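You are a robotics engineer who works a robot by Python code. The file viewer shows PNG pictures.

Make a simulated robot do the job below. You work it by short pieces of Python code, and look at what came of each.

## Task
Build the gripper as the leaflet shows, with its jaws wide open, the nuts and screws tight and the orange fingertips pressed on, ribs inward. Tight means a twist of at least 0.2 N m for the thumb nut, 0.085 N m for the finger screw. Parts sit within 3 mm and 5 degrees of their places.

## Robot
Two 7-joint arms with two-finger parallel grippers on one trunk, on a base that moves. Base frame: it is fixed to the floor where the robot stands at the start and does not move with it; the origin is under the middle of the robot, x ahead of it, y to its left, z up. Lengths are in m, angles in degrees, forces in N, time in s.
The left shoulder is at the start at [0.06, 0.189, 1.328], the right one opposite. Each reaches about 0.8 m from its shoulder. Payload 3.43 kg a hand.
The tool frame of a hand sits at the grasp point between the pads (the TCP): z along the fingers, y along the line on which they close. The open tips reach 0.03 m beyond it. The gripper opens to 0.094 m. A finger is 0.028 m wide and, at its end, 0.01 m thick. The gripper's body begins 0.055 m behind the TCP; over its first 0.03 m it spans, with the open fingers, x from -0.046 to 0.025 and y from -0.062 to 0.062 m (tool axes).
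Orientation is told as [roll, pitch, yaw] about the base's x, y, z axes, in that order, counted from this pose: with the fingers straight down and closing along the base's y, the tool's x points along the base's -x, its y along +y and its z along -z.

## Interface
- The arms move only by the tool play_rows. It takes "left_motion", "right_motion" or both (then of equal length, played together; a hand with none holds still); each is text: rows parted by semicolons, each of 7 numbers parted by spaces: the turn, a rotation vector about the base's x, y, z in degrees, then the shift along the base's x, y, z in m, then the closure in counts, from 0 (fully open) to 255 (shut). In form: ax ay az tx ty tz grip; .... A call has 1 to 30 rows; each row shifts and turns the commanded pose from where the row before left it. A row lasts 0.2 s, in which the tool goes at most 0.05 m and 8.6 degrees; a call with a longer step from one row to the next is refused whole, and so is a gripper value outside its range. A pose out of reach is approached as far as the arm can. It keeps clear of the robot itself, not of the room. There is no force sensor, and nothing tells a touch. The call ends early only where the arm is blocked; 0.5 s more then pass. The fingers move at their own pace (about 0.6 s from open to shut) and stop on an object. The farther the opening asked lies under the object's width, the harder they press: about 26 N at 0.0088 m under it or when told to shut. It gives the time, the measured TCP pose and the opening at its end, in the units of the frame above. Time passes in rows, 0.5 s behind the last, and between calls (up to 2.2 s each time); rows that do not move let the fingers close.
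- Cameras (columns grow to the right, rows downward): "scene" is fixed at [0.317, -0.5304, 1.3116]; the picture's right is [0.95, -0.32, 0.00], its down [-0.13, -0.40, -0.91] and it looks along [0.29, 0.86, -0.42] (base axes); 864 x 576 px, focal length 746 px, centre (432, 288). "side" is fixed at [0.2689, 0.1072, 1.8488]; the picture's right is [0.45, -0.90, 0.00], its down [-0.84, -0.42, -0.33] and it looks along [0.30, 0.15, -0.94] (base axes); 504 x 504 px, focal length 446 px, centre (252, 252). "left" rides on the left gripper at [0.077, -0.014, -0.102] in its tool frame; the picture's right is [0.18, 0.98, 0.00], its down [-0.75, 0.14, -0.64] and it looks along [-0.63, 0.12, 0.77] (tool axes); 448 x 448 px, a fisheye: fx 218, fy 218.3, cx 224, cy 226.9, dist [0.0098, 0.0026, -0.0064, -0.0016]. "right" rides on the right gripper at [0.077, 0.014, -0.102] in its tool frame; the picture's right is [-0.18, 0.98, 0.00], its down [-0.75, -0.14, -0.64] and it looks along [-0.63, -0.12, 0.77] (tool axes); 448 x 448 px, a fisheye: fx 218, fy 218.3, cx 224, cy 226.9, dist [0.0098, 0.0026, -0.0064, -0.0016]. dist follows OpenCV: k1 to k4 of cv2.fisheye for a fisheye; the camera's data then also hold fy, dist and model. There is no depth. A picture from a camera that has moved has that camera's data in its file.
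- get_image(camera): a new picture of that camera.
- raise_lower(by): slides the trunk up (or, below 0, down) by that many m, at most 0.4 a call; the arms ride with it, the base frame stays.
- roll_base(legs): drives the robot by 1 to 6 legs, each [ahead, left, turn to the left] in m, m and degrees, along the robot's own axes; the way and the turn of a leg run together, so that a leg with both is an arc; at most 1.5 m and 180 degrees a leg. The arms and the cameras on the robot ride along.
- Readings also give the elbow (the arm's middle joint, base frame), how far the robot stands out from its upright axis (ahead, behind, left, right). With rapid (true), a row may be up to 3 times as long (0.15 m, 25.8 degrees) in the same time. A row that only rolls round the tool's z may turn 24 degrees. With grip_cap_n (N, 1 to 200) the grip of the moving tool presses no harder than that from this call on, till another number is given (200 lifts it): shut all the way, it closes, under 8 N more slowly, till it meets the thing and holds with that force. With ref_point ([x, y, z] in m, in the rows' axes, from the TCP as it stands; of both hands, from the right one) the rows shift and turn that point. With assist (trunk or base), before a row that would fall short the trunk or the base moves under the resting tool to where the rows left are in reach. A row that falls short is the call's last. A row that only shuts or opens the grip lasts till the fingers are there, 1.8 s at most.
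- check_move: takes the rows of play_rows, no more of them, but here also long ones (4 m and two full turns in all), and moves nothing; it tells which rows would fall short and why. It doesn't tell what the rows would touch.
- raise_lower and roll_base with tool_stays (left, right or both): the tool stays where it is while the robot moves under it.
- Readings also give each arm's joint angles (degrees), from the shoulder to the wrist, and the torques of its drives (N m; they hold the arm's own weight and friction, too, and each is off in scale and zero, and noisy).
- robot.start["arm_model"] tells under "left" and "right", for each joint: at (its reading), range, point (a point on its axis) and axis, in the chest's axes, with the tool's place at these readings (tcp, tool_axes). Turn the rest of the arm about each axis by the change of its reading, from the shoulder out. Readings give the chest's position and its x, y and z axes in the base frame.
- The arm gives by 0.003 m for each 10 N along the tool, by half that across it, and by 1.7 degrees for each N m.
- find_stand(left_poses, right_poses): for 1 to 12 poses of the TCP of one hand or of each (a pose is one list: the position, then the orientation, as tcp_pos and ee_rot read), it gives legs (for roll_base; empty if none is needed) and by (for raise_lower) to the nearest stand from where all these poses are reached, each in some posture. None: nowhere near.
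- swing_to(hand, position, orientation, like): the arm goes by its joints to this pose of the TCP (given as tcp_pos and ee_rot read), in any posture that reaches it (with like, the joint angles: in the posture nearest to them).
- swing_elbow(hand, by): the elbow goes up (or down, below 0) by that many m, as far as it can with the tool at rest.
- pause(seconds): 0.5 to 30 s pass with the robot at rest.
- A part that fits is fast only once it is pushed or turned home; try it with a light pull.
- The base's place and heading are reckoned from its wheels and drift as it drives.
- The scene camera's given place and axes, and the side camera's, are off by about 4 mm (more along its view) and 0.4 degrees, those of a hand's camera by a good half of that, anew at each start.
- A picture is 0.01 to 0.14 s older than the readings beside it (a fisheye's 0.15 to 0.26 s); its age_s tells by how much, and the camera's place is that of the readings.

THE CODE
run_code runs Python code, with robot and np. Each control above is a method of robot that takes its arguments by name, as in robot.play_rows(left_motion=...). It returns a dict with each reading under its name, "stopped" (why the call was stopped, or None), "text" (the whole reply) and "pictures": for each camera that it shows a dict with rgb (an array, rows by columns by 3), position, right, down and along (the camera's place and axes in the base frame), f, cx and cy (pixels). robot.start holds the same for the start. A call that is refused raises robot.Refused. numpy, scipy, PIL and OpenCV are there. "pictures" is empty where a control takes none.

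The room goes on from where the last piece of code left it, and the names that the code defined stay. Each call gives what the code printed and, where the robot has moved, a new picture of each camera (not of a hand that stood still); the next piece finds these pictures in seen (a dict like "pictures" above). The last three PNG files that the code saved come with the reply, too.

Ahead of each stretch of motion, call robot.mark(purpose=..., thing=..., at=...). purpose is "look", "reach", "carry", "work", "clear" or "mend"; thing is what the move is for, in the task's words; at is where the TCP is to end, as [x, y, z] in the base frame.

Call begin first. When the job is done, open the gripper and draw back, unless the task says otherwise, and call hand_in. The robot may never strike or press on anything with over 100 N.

Request:
begin()

```text
The code runs in /workdir/runs/start0.
time: 0.0
left_tcp_pos: [0.3233, 0.3294, 1.0896]
left_ee_rot: [-0.2, 0.1, -0.1]
left_opening: 0.094
left_joint angles: [28.1, 22.2, 27.2, 118.0, 0.0, 12.6, -28.1]
left_joint torques: [-0.55, -9.07, -7.08, -1.79, -0.17, 0.05, -0.1]
left_elbow: [0.2383, 0.2847, 1.5545]
right_tcp_pos: [0.3499, 0.0056, 1.161]
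right_ee_rot: [-0.1, 0.1, 0.0]
right_opening: 0.094
right_joint angles: [-33.8, 19.6, 18.7, 110.8, 0.0, 30.9, 33.8]
right_joint torques: [0.98, -9.92, -6.27, -4.54, -0.01, -0.09, -0.05]
right_elbow: [0.2083, -0.088, 1.5814]
trunk travel left (down, up): [-0.9, 0.09]
robot x, y, heading: [0.0007, 0.0011, -0.3]
stands out: [0.405, 0.23, 0.391, 0.278]
chest position: [0.001, 0.0022, 1.3277]
chest axes: [[1.0, 0.0, -0.0012], [0.0, 1.0, -0.001], [0.0012, 0.001, 1.0]]
at 0 s; pictures: scene, right, left, side
```

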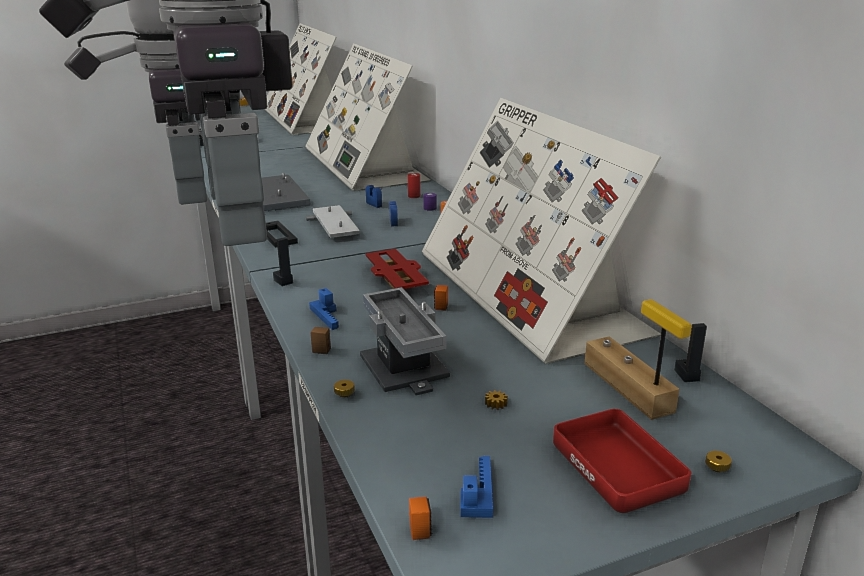

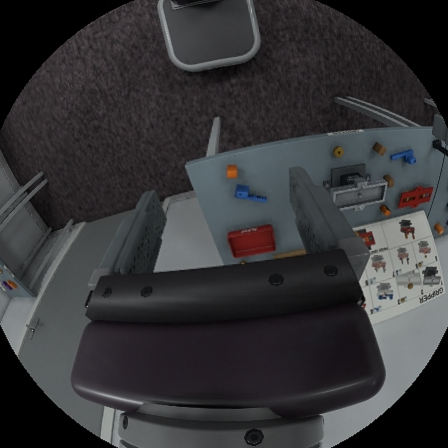

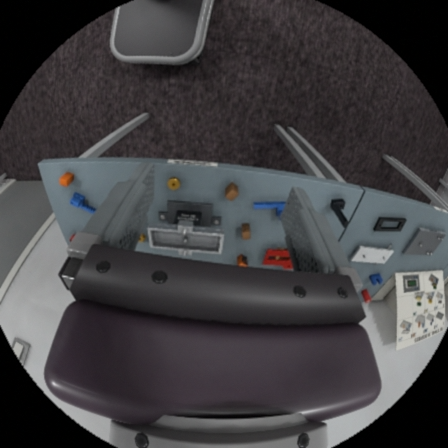

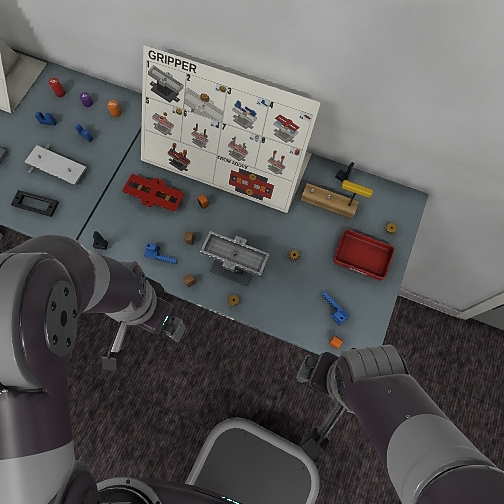

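```python
import cv2, os, json
from PIL import Image
print(robot.start.keys())
P=robot.start['pictures']
for k,v in P.items():
    print(k,{a:(b if a!='rgb' else b.shape) for a,b in v.items()})
def crop(img,x0,y0,x1,y1,s,name):
    c=img[y0:y1,x0:x1]
    c=cv2.resize(c,None,fx=s,fy=s,interpolation=cv2.INTER_CUBIC)
    Image.fromarray(c).save(name)
crop(P['scene']['rgb'],410,85,680,375,4,'a.png')
crop(P['side']['rgb'],130,35,330,220,6,'b.png')
print(robot.start['arm_model'])
print(os.getcwd(), os.listdir('.'))
```

```text
dict_keys(['stopped', 'text', 'time', 'left_tcp_pos', 'left_ee_rot', 'left_opening', 'left_joint angles', 'left_joint torques', 'left_elbow', 'right_tcp_pos', 'right_ee_rot', 'right_opening', 'right_joint angles', 'right_joint torques', 'right_elbow', 'trunk travel left (down, up)', 'robot x, y, heading', 'stands out', 'chest position', 'chest axes', 'pictures', 'arm_model'])
scene {'position': array([ 0.317 , -0.5304,  1.3116]), 'right': array([ 0.9485, -0.3169,  0.    ]), 'down': array([-0.1337, -0.4003, -0.9066]), 'along': array([ 0.2873,  0.8599, -0.422 ]), 'f': 746.4, 'cx': 432.0, 'cy': 288.0, 'age_s': 0.074, 'rgb': (576, 864, 3)}
right {'position': array([0.2743, 0.0194, 1.2616]), 'right': array([ 0.1837,  0.983 , -0.0022]), 'down': array([ 0.7546, -0.1396,  0.6413]), 'along': array([ 0.6301, -0.1194, -0.7673]), 'f': 218.0, 'cx': 224.0, 'cy': 226.9, 'fy': 218.3, 'dist': array([ 0.0098,  0.0026, -0.0064, -0.0016]), 'model': 'fisheye', 'age_s': 0.196, 'rgb': (448, 448, 3)}
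left {'position': array([0.2432, 0.3151, 1.1922]), 'right': array([-0.1832,  0.9831, -0.0015]), 'down': array([0.7542, 0.1416, 0.6411]), 'along': array([ 0.6305,  0.1164, -0.7674]), 'f': 218.0, 'cx': 224.0, 'cy': 226.9, 'fy': 218.3, 'dist': array([ 0.0098,  0.0026, -0.0064, -0.0016]), 'model': 'fisheye', 'age_s': 0.21, 'rgb': (448, 448, 3)}
side {'position': array([0.2689, 0.1072, 1.8488]), 'right': array([ 0.4452, -0.8954,  0.    ]), 'down': array([-0.8444, -0.4198, -0.3329]), 'along': array([ 0.2981,  0.1482, -0.943 ]), 'f': 445.6, 'cx': 252.0, 'cy': 252.0, 'age_s': 0.072, 'rgb': (504, 504, 3)}
{'left': {'at': [28.1, 22.19, 27.18, 118.01, 0.01, 12.61, -28.11], 'range': [[-129.0, 129.0], [-18.0, 155.0], [-26.0, 95.0], [2.0, 147.0], [-164.0, 164.0], [-115.0, 55.0], [-172.0, 172.0]], 'point': [[0.0585, 0.1876, -0.0993], [0.0584, 0.1875, 0.0007], [0.1111, 0.2156, 0.1478], [0.2372, 0.2829, 0.225], [0.2838, 0.3078, 0.1483], [0.3195, 0.3269, -0.0312], [0.3196, 0.327, -0.1012]], 'axis': [[-0.0012, -0.001, 1.0], [-0.471, 0.8821, 0.0003], [-0.471, 0.8821, 0.0003], [-0.471, 0.8821, 0.0003], [-0.194, -0.104, 0.9755], [-0.4712, 0.8821, 0.0003], [-0.0015, -0.0011, 1.0]], 'slides': [False, False, False, False, False, False, False], 'tcp': [0.3198, 0.3271, -0.2362], 'tool_axes': [[-1.0, 0.0, -0.0015], [0.0, 1.0, 0.0011], [0.0015, 0.0011, -1.0]]}, 'right': {'at': [-33.78, 19.58, 18.68, 110.84, -0.01, 30.89, 33.79], 'range': [[-129.0, 129.0], [-18.0, 155.0], [-26.0, 95.0], [2.0, 147.0], [-164.0, 164.0], [-115.0, 55.0], [-172.0, 172.0]], 'point': [[0.0585, -0.1901, -0.0997], [0.0584, -0.1902, 0.0003], [0.1024, -0.1608, 0.1499], [0.2066, -0.0911, 0.2533], [0.2684, -0.0497, 0.197], [0.3471, 0.0029, 0.0393], [0.3472, 0.003, -0.0307]], 'axis': [[0.0012, 0.001, -1.0], [-0.5561, 0.8311, 0.0002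], [-0.5561, 0.8311, 0.0002], [-0.5561, 0.8311, 0.0002], [0.4279, 0.2864, -0.8573], [-0.5562, 0.831, 0.0001], [0.0014, 0.001, -1.0]], 'slides': [False, False, False, False, False, False, False], 'tcp': [0.3474, 0.0032, -0.1657], 'tool_axes': [[-1.0, -0.0001, -0.0014], [-0.0001, 1.0, 0.001], [0.0014, 0.001, -1.0]]}}
/workdir/runs/start0 ['now.json', '.link', '.new', 'a.png', '.mark', '.shown', 'printed.txt', 'pics', 'b.png']
at 0 s; pictures: a.png, b.png
```

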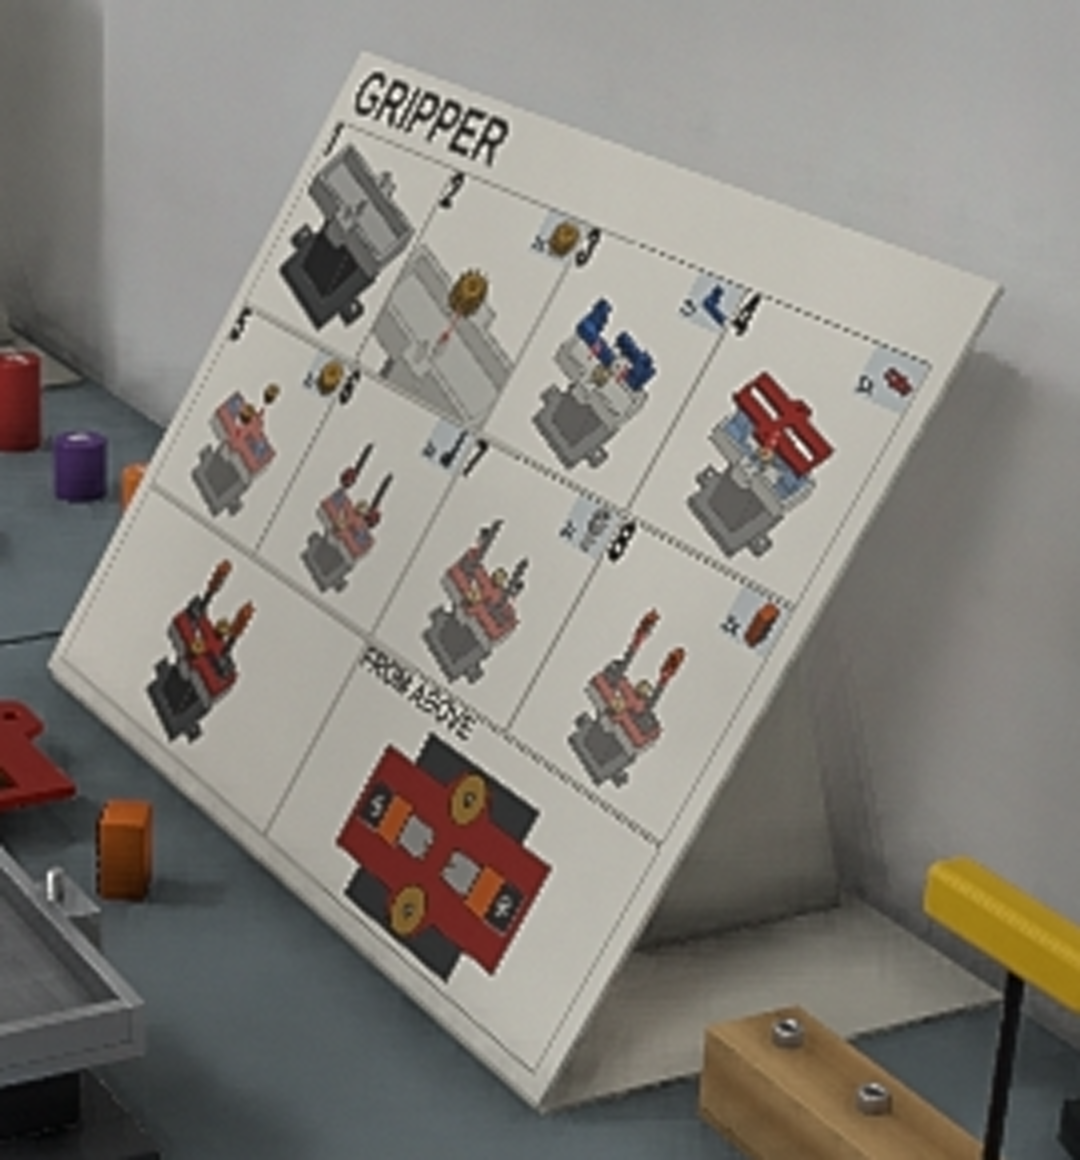

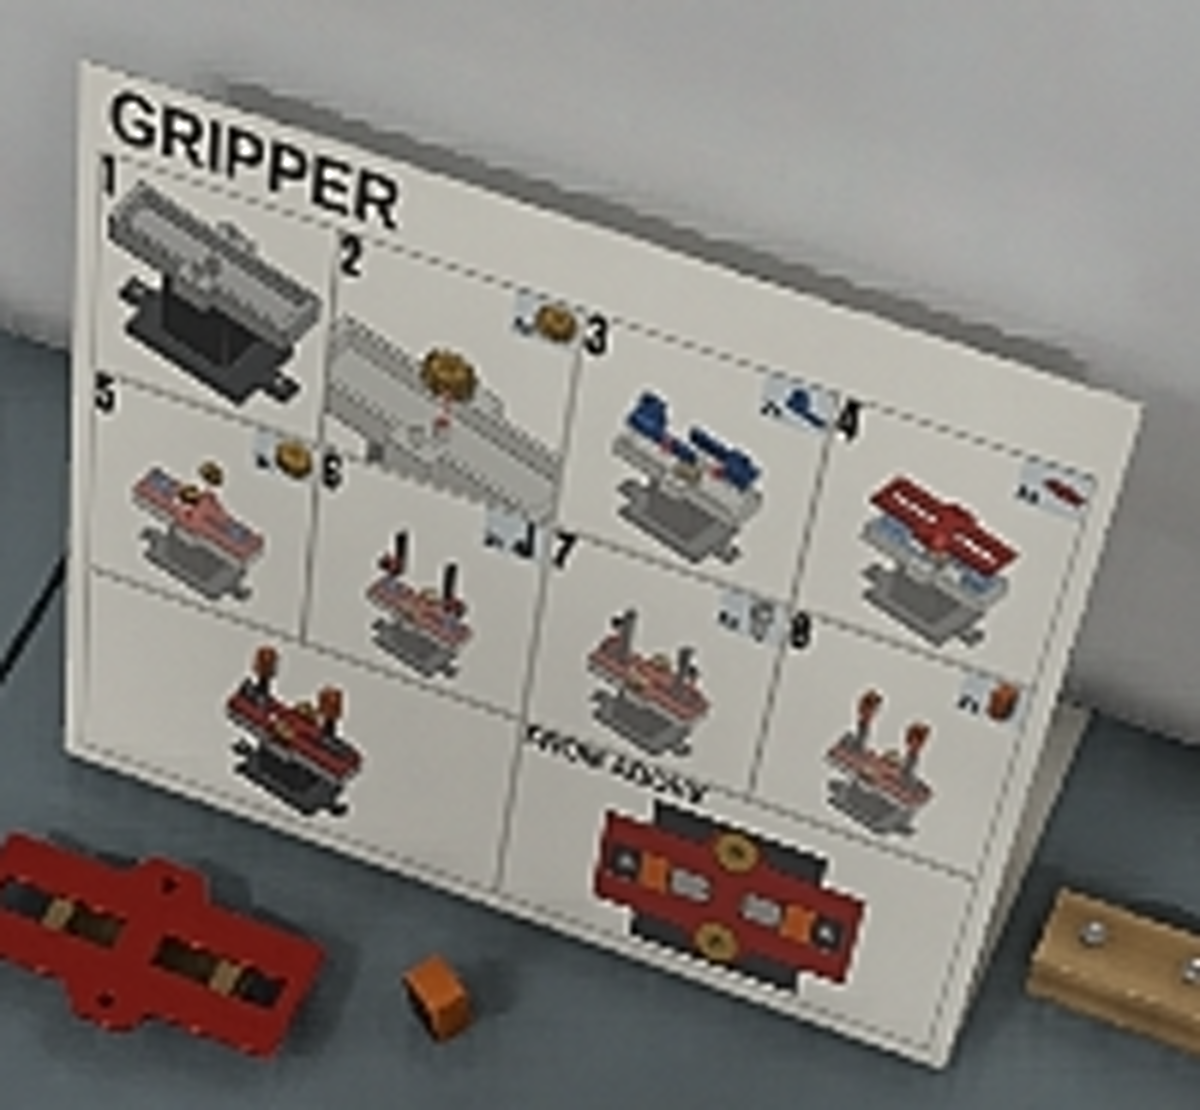

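```python
def avg(cam,n=8):
    ims=[]
    for i in range(n):
        r=robot.get_image(camera=cam)
        p=r['pictures'][cam]
        ims.append(p['rgb'].astype(np.float32))
    p=dict(p); p['rgb']=np.clip(np.mean(ims,0),0,255).astype(np.uint8)
    p['std']=np.std(ims,0).mean()
    return p
S0=avg('scene'); D0=avg('side')
print(S0['std'],D0['std'])
def crop(img,x0,y0,x1,y1,s,name,gamma=1.0,grid=0):
    c=img[y0:y1,x0:x1]
    c=cv2.resize(c,None,fx=s,fy=s,interpolation=cv2.INTER_CUBIC)
    if gamma!=1: c=(255*(c/255.)**gamma).astype(np.uint8)
    c=np.ascontiguousarray(c)
    if grid:
        for x in range((x0//grid+1)*grid,x1,grid):
            X=int((x-x0+0.5)*s); cv2.line(c,(X,0),(X,8),(255,255,0),1); cv2.putText(c,str(x),(X-12,20),0,0.4,(255,255,0),1)
        for y in range((y0//grid+1)*grid,y1,grid):
            Y=int((y-y0+0.5)*s); cv2.line(c,(0,Y),(8,Y),(255,255,0),1); cv2.putText(c,str(y),(10,Y+4),0,0.4,(255,255,0),1)
    Image.fromarray(c).save(name)
crop(S0['rgb'],250,210,530,430,4,'a.png',0.75,20)
crop(S0['rgb'],390,280,760,560,3,'b.png',0.75,20)
crop(D0['rgb'],80,150,420,360,4,'c.png',0.75,20)
```

```text
0.7028254 0.6905943
at 0 s; pictures: a.png, b.png, c.png
```

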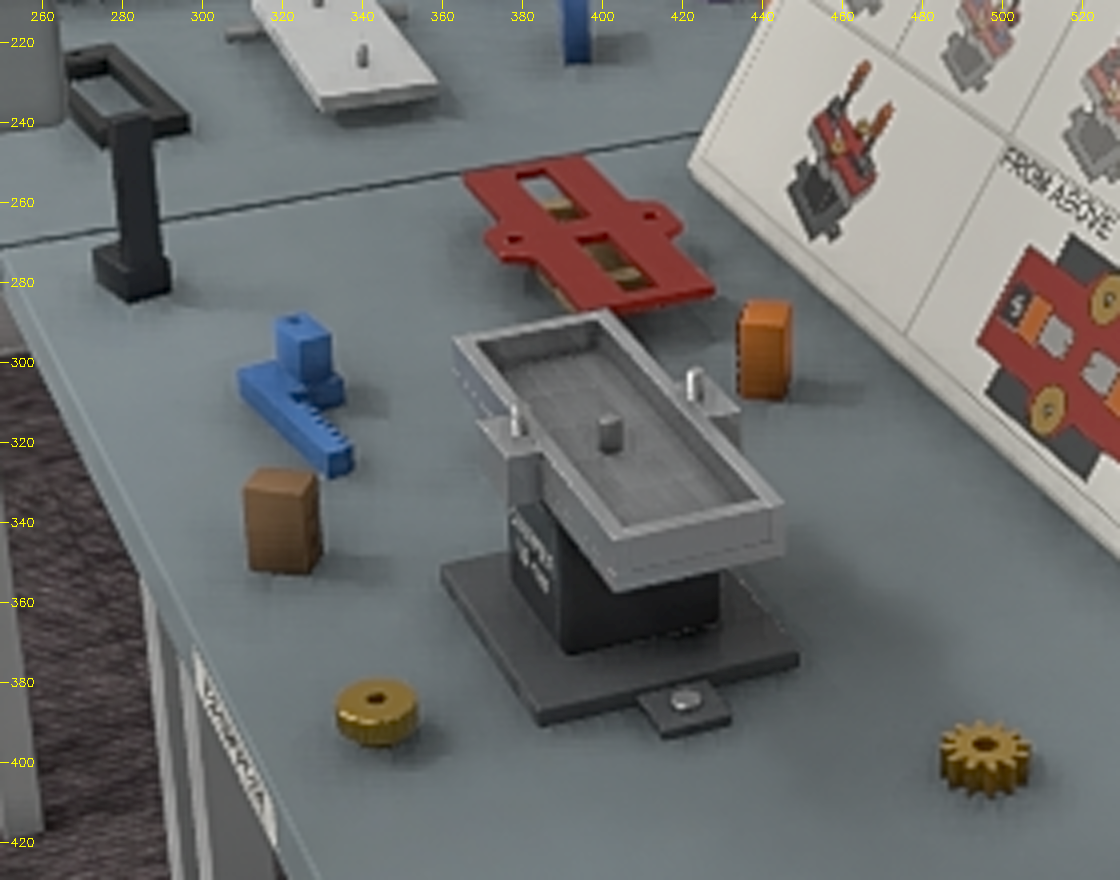

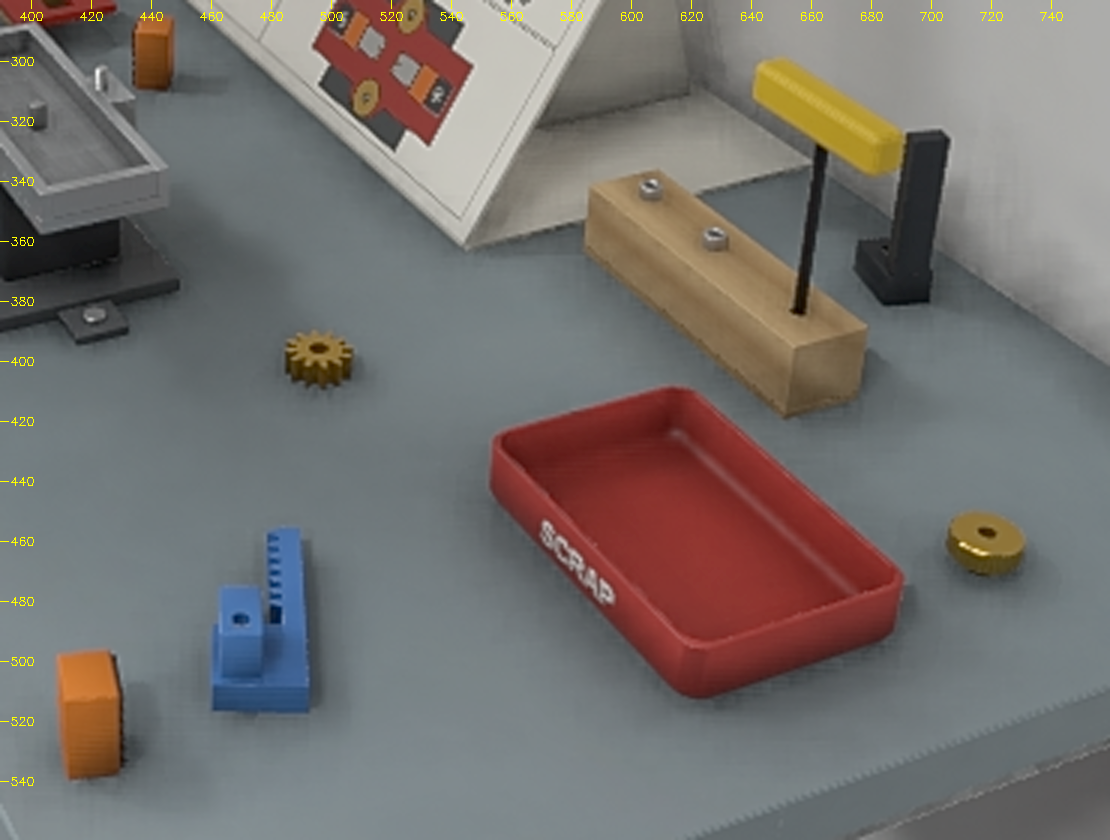

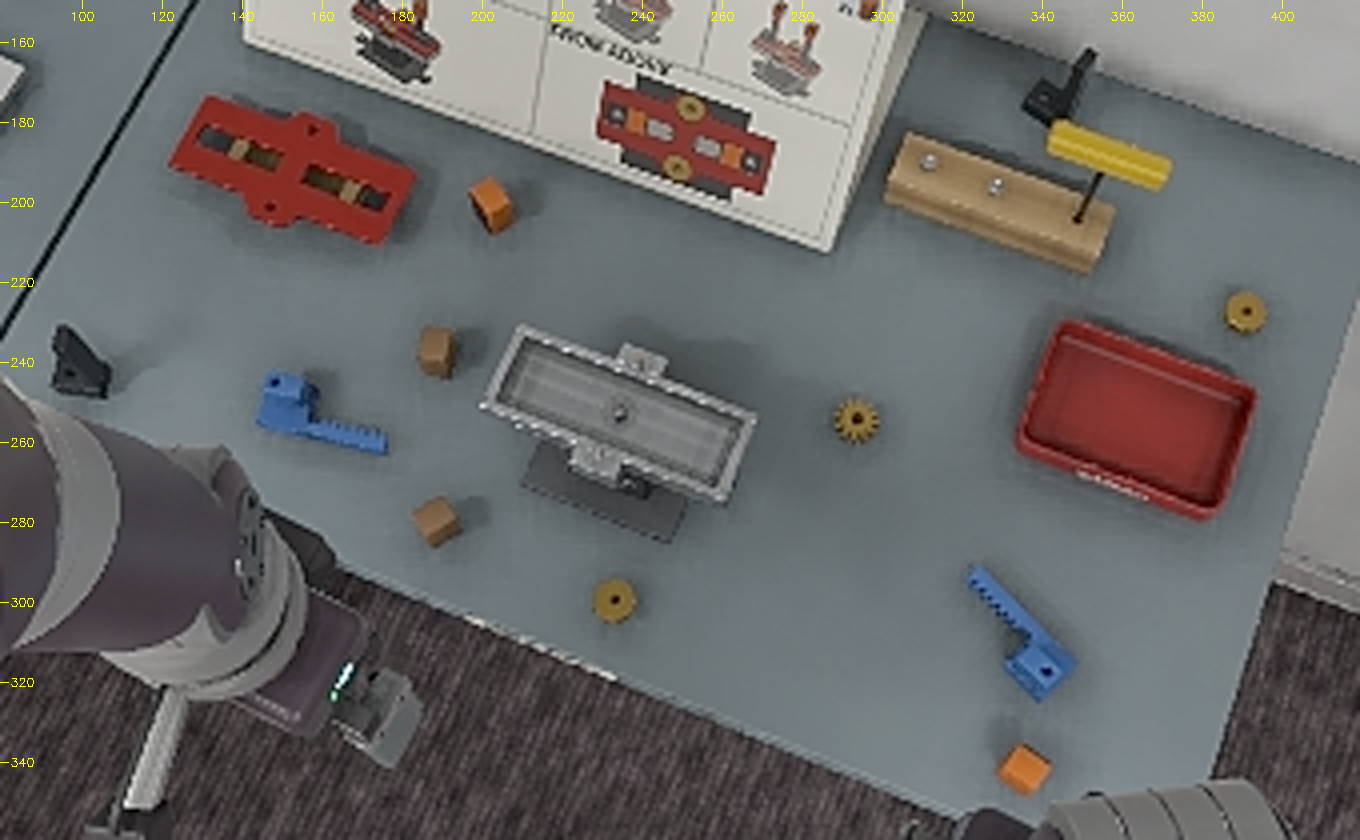

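```python
def ray(p,u,v):
    if p.get('model')=='fisheye':
        x=(u-p['cx'])/p['f']; y=(v-p['cy'])/p['fy']
        td=np.hypot(x,y); k=p['dist']; th=td
        for i in range(20):
            f=th*(1+k[0]*th**2+k[1]*th**4+k[2]*th**6+k[3]*th**8)-td
            df=1+3*k[0]*th**2+5*k[1]*th**4+7*k[2]*th**6+9*k[3]*th**8
            th-=f/df
        s=np.sin(th)/max(td,1e-9)
        d=x*s*p['right']+y*s*p['down']+np.cos(th)*p['along']
    else:
        d=(u-p['cx'])/p['f']*p['right']+(v-p['cy'])/p['f']*p['down']+p['along']
    return np.array(p['position']),d/np.linalg.norm(d)
def proj(p,X):
    X=np.asarray(X,float); d=X-p['position']
    x=d@p['right']; y=d@p['down']; z=d@p['along']
    if p.get('model')=='fisheye':
        r=np.hypot(x,y); th=np.arctan2(r,z); k=p['dist']
        td=th*(1+k[0]*th**2+k[1]*th**4+k[2]*th**6+k[3]*th**8)
        s=td/np.maximum(r,1e-12)
        return np.stack([p['cx']+p['f']*x*s,p['cy']+p['fy']*y*s],-1)
    return np.stack([p['cx']+p['f']*x/z,p['cy']+p['f']*y/z],-1)
def tri(*obs):
    A=np.zeros((3,3)); b=np.zeros(3)
    for p,u,v in obs:
        o,d=ray(p,u,v); M=np.eye(3)-np.outer(d,d); A+=M; b+=M@o
    X=np.linalg.solve(A,b)
    res=[np.round(proj(p,X)-[u,v],2).tolist() for p,u,v in obs]
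    return X,res
def onz(p,u,v,z):
    o,d=ray(p,u,v); return o+d*(z-o[2])/d[2]
np.set_printoptions(precision=4,suppress=True,linewidth=150)
def c2(x0,y0,s): return lambda X,Y:(x0+X/s-0.5,y0+Y/s-0.5)
a=c2(250,210,4); b=c2(390,280,3); c=c2(80,150,4)
pairs={'pinion':(a(985,745),c(857,418)),'nut1':(a(377,698),c(615,600)),'nut2':(b(987,533),c(1247,311)),
'rackR hole':(b(240,619),c(1047,671)),'rackL hole':(a(294,319),c(274,382)),'cov h1':(a(513,240),c(270,207)),'cov h2':(a(650,216),c(313,130)),
'screw1':(b(650,185),c(929,160)),'screw2':(b(714,235),c(996,186)),'keyhole':(b(799,312),c(1078,218)),
'h c1':(a(453,338),c(480,406)),'h c2':(a(606,309),c(521,324)),'h c3':(a(783,503),c(758,415)),'h c4':(a(615,540),c(724,500)),
'axle':(a(610,418),c(621,410)),'leaf br':(b(467,246),c(830,250)),'leaf bl':(a(689,170),c(243,42)),'tipR':(b(89,676),c(1025,768)),'tipL':(a(765,308),c(489,192))}
for k,(s_,d_) in pairs.items():
    print(k,*tri((S0,*s_),(D0,*d_)))
# rectify leaflet
def rect(img,pts,W,H):
    M=cv2.getPerspectiveTransform(np.float32(pts),np.float32([[0,0],[W,0],[W,H],[0,H]]))
    return cv2.warpPerspective(img,M,(W,H),flags=cv2.INTER_CUBIC)
e=c2(410,85,4); f=c2(130,35,6)
Image.fromarray(rect(S0['rgb'],[e(362,52),e(1002,288),e(543,1108),e(47,667)],1400,1050)).save('a.png')
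Image.fromarray(rect(D0['rgb'],[f(82,62),f(1143,405),f(945,1065),f(66,750)],1400,1050)).save('b.png')
```

```text
pinion [0.6372 0.1763 0.8078] [[1.51, -0.56], [-0.46, 0.63]]
nut1 [0.4669 0.2571 0.8106] [[2.23, -0.69], [-0.6, 1.05]]
nut2 [ 0.8121 -0.0143  0.8115] [[0.05, -0.03], [-0.02, 0.0]]
rackR hole [0.5391 0.0119 0.8251] [[1.85, -0.65], [-0.46, 0.68]]
rackL hole [0.4905 0.5028 0.829 ] [[2.52, -0.75], [-0.84, 1.4]]
cov h1 [0.5939 0.5699 0.82  ] [[2.18, -0.73], [-0.79, 1.24]]
cov h2 [0.6536 0.5727 0.8215] [[1.9, -0.68], [-0.71, 1.08]]
screw1 [0.8036 0.2056 0.8392] [[1.16, -0.48], [-0.41, 0.48]]
screw2 [0.8068 0.1604 0.8383] [[0.73, -0.31], [-0.26, 0.28]]
keyhole [0.8125 0.1058 0.8322] [[0.78, -0.32], [-0.27, 0.28]]
h c1 [0.5215 0.3703 0.8757] [[2.11, -0.68], [-0.68, 1.09]]
h c2 [0.5766 0.3729 0.8775] [[2.09, -0.72], [-0.71, 1.08]]
h c3 [0.5886 0.2239 0.8759] [[1.97, -0.71], [-0.62, 0.9]]
h c4 [0.5339 0.219  0.8753] [[2.13, -0.72], [-0.63, 0.98]]
axle [0.5555 0.2962 0.8756] [[2.33, -0.79], [-0.74, 1.14]]
leaf br [0.7357 0.24   0.802 ] [[1.28, -0.5], [-0.43, 0.55]]
leaf bl [0.6969 0.6561 0.8043] [[1.52, -0.56], [-0.59, 0.9]]
tipR [0.4829 0.0015 0.8251] [[1.08, -0.38], [-0.25, 0.4]]
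tipL [0.6604 0.4455 0.8339] [[2.05, -0.75], [-0.73, 1.08]]
at 0 s; pictures: a.png, b.png
```

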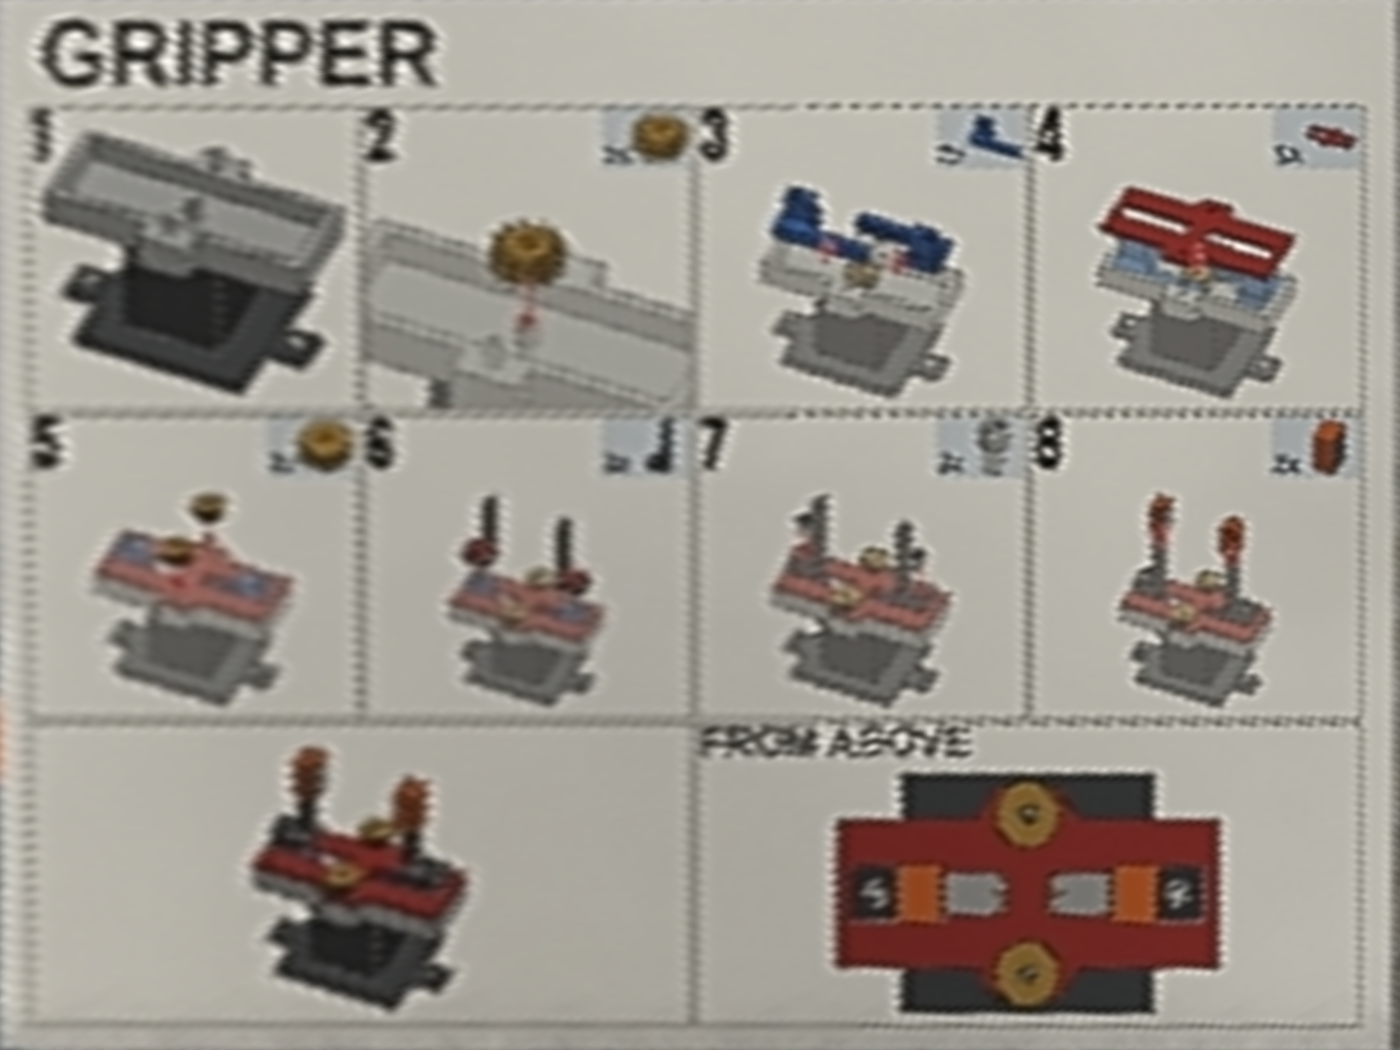

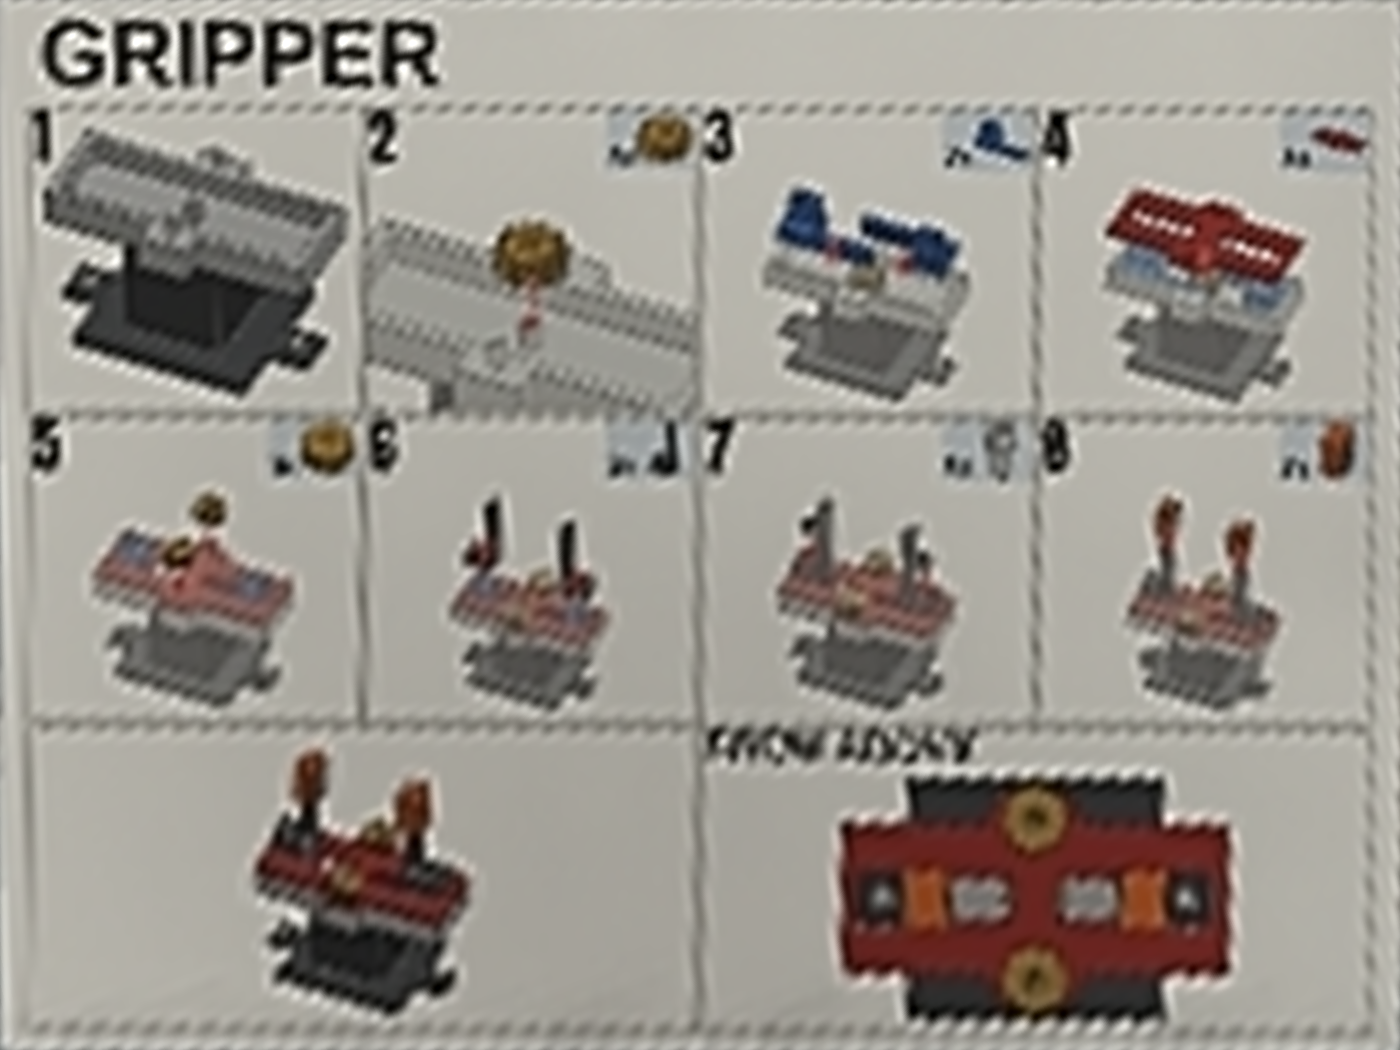

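```python
from scipy.spatial.transform import Rotation as Rot
from scipy.optimize import least_squares
AM=robot.start['arm_model']
R0=np.diag([-1.,1.,-1.])
def Rrpy(rpy): return Rot.from_euler('xyz',rpy,degrees=True).as_matrix()@R0
def rpyR(R): return Rot.from_matrix(R@R0.T).as_euler('xyz',degrees=True)
def fk(h,q,full=False):
    m=AM[h]; R=np.eye(3); t=np.zeros(3); pts=[]; axs=[]
    for i in range(7):
        p=np.array(m['point'][i]); ax=np.array(m['axis'][i]); ax/=np.linalg.norm(ax)
        pts.append(R@p+t); axs.append(R@ax)
        Ri=Rot.from_rotvec(ax*np.radians(q[i]-m['at'][i])).as_matrix()
        t=t+R@(p-Ri@p); R=R@Ri
    T=R@np.array(m['tcp'])+t; A=R@np.array(m['tool_axes']).T
    return (T,A,np.array(pts),np.array(axs)) if full else (T,A)
for h in ('left','right'):
    pts=np.array(AM[h]['point']); print(h,np.linalg.norm(np.diff(pts,axis=0),axis=1), np.linalg.norm(pts[5]-pts[3]))
    print(fk(h,[0,0,0,0,0,0,0],True)[2], fk(h,[0]*7)[0])
def ik(h,T,R,q0=None):
    m=AM[h]; lo,hi=np.array(m['range']).T
    q0=np.array(m['at'] if q0 is None else q0,float)
    def f(q):
        t,A=fk(h,q); return np.r_[(t-T)*1000,Rot.from_matrix(A@R.T).as_rotvec()*300,(q-q0)*0.002]
    s=least_squares(f,np.clip(q0,lo+1.01,hi-1.01),bounds=(lo+1,hi-1))
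    return s.x,np.linalg.norm(s.fun[:6])
# reach envelope, tool down
for dz in (-0.15,-0.2,-0.25,-0.3,-0.35,-0.4,-0.5):
    ok=[r for r in np.arange(0.1,0.66,0.01) if ik('right',np.array([0.0585+r,-0.19,dz]),R0,[0,60,20,60,0,0,0])[1]<0.5]
    print(dz,round(min(ok),2),round(max(ok),2))
# table edges, base
for nm,uv in {'edge1':c(340,568),'edge2':c(960,820),'right edge':c(1212,778),'right edge2':c(1358,300),'back':c(1358,162),'back2':c(930,15),'seam':c(0,338),'fingerL':c(72,373),'fingerR':c(1043,100),'brown1':c(436,347),'brown2':c(436,517)}.items():
    print(nm,onz(D0,*uv,0.80))
for uv in [(225,420),(300,450),(318,475),(190,475)]:
    print([onz(D0,*uv,z) for z in (0.2,0.3,0.4)])
crop(P['right']['rgb'],0,0,448,448,2,'a.png',0.7); crop(P['left']['rgb'],0,0,448,448,2,'b.png',0.7)
crop(S0['rgb'],20,0,320,270,4,'c.png',0.7,20)
```

```text
left [0.1    0.1588 0.1625 0.0931 0.184  0.07  ] 0.2726678015461305
[[ 0.0585  0.1876 -0.0993]
 [ 0.0584  0.1875  0.0007]
 [ 0.0582  0.1873  0.1595]
 [ 0.0927  0.1872  0.3182]
 [ 0.058   0.1871  0.4046]
 [ 0.0577  0.1869  0.5886]
 [ 0.0576  0.1868  0.6586]] [0.0574 0.1867 0.7936]
right [0.1    0.1587 0.1625 0.0933 0.1839 0.07  ] 0.2727127609775531
[[ 0.0585 -0.1901 -0.0997]
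 [ 0.0584 -0.1902  0.0003]
 [ 0.0582 -0.1904  0.159 ]
 [ 0.0926 -0.1905  0.3178]
 [ 0.0578 -0.1906  0.4043]
 [ 0.0576 -0.1909  0.5882]
 [ 0.0575 -0.1909  0.6582]] [ 0.0573 -0.191   0.7932]
-0.15 0.15 0.5
-0.2 0.12 0.53
-0.25 0.1 0.54
-0.3 0.1 0.55
-0.35 0.1 0.56
-0.4 0.1 0.55
-0.5 0.1 0.51
edge1 [0.4154 0.4165 0.8   ]
edge2 [0.4451 0.0208 0.8   ]
right edge [ 0.5324 -0.1009  0.8   ]
right edge2 [ 0.8568 -0.0764  0.8   ]
back [ 0.9501 -0.0436  0.8   ]
back2 [0.9267 0.2528 0.8   ]
seam [0.4493 0.6846 0.8   ]
fingerL [0.4496 0.6308 0.8   ]
fingerR [0.9006 0.1592 0.8   ]
brown1 [0.5668 0.4345 0.8   ]
brown2 [0.4693 0.3801 0.8   ]
[array([0.196 , 0.1754, 0.2   ]), array([0.2004, 0.1712, 0.3   ]), array([0.2049, 0.1671, 0.4   ])]
[array([ 0.2248, -0.0965,  0.2   ]), array([ 0.2275, -0.0842,  0.3   ]), array([ 0.2302, -0.0718,  0.4   ])]
[array([ 0.1819, -0.1818,  0.2   ]), array([ 0.1872, -0.1643,  0.3   ]), array([ 0.1925, -0.1468,  0.4   ])]
[array([-0.0081,  0.2004,  0.2   ]), array([0.0087, 0.1947, 0.3   ]), array([0.0255, 0.1891, 0.4   ])]
at 0 s; pictures: a.png, b.png, c.png
```

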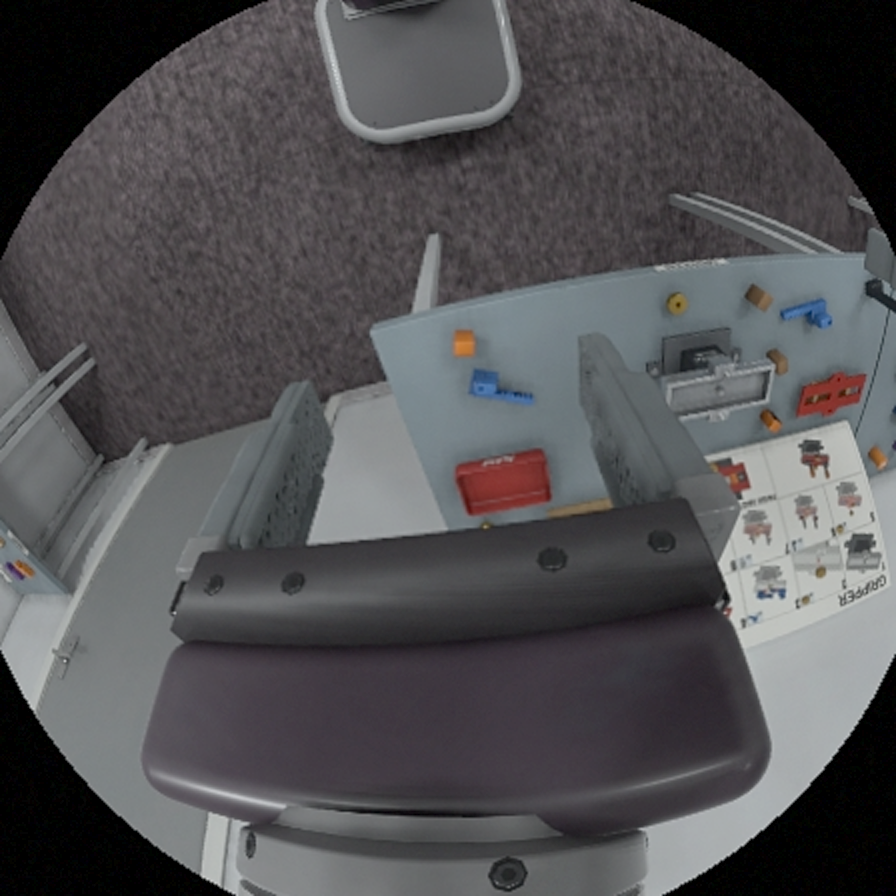

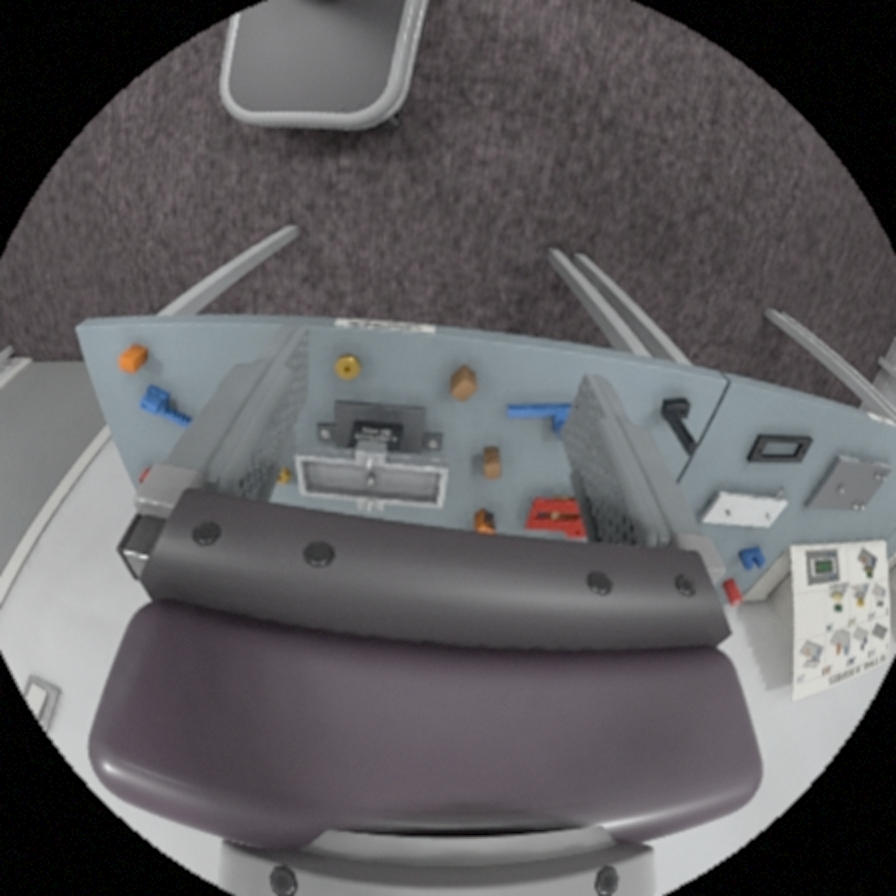

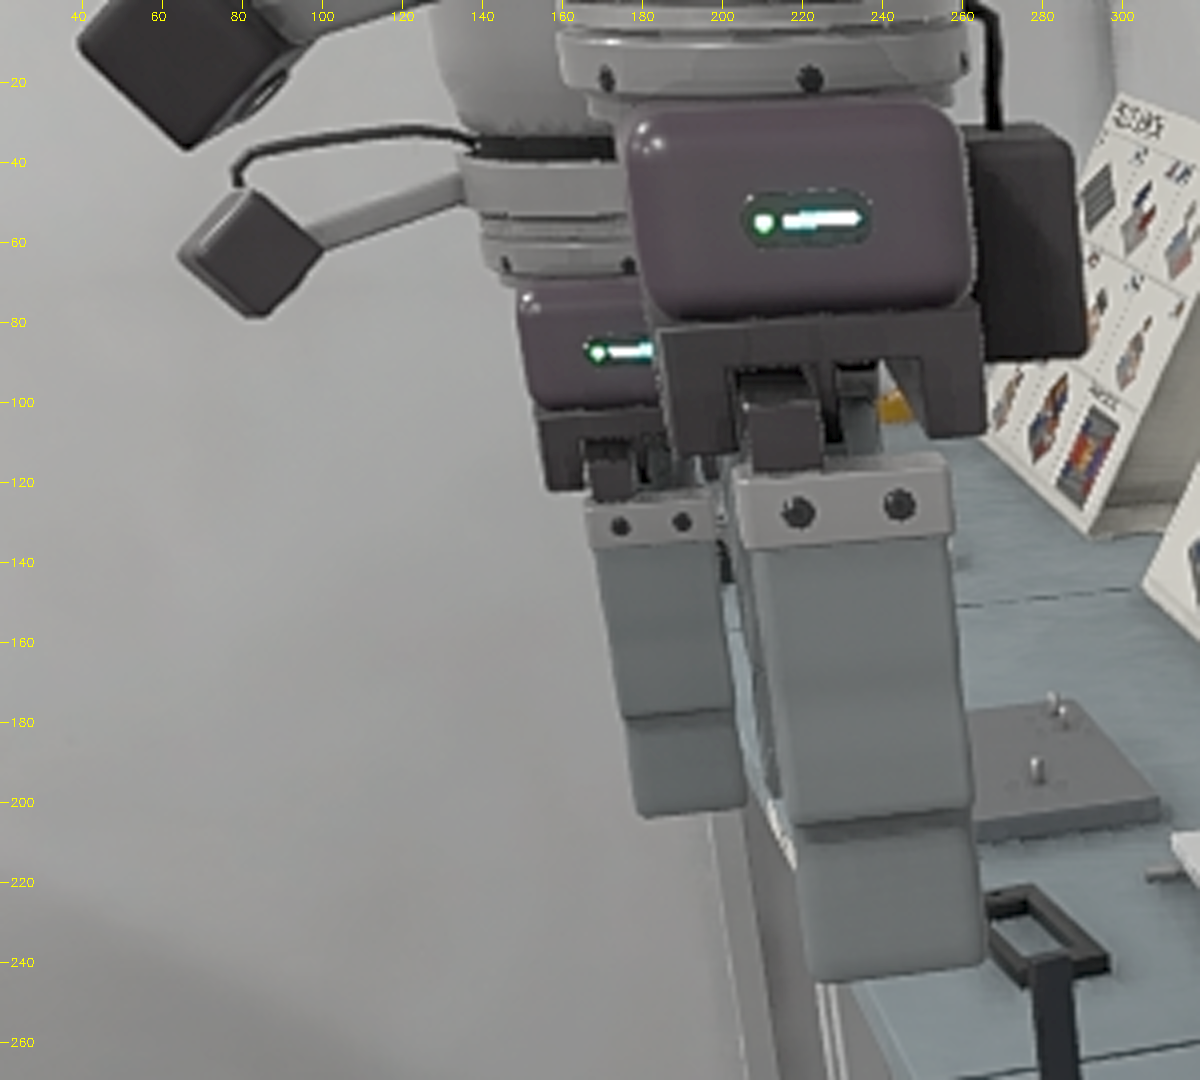

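```python
crop(D0['rgb'],380,170,504,370,5,'a.png',0.75,10)
crop(D0['rgb'],295,150,405,245,11,'b.png',0.6,10)
crop(S0['rgb'],575,285,725,425,8,'c.png',0.6,10)
```

```text
at 0 s; pictures: a.png, b.png, c.png
```

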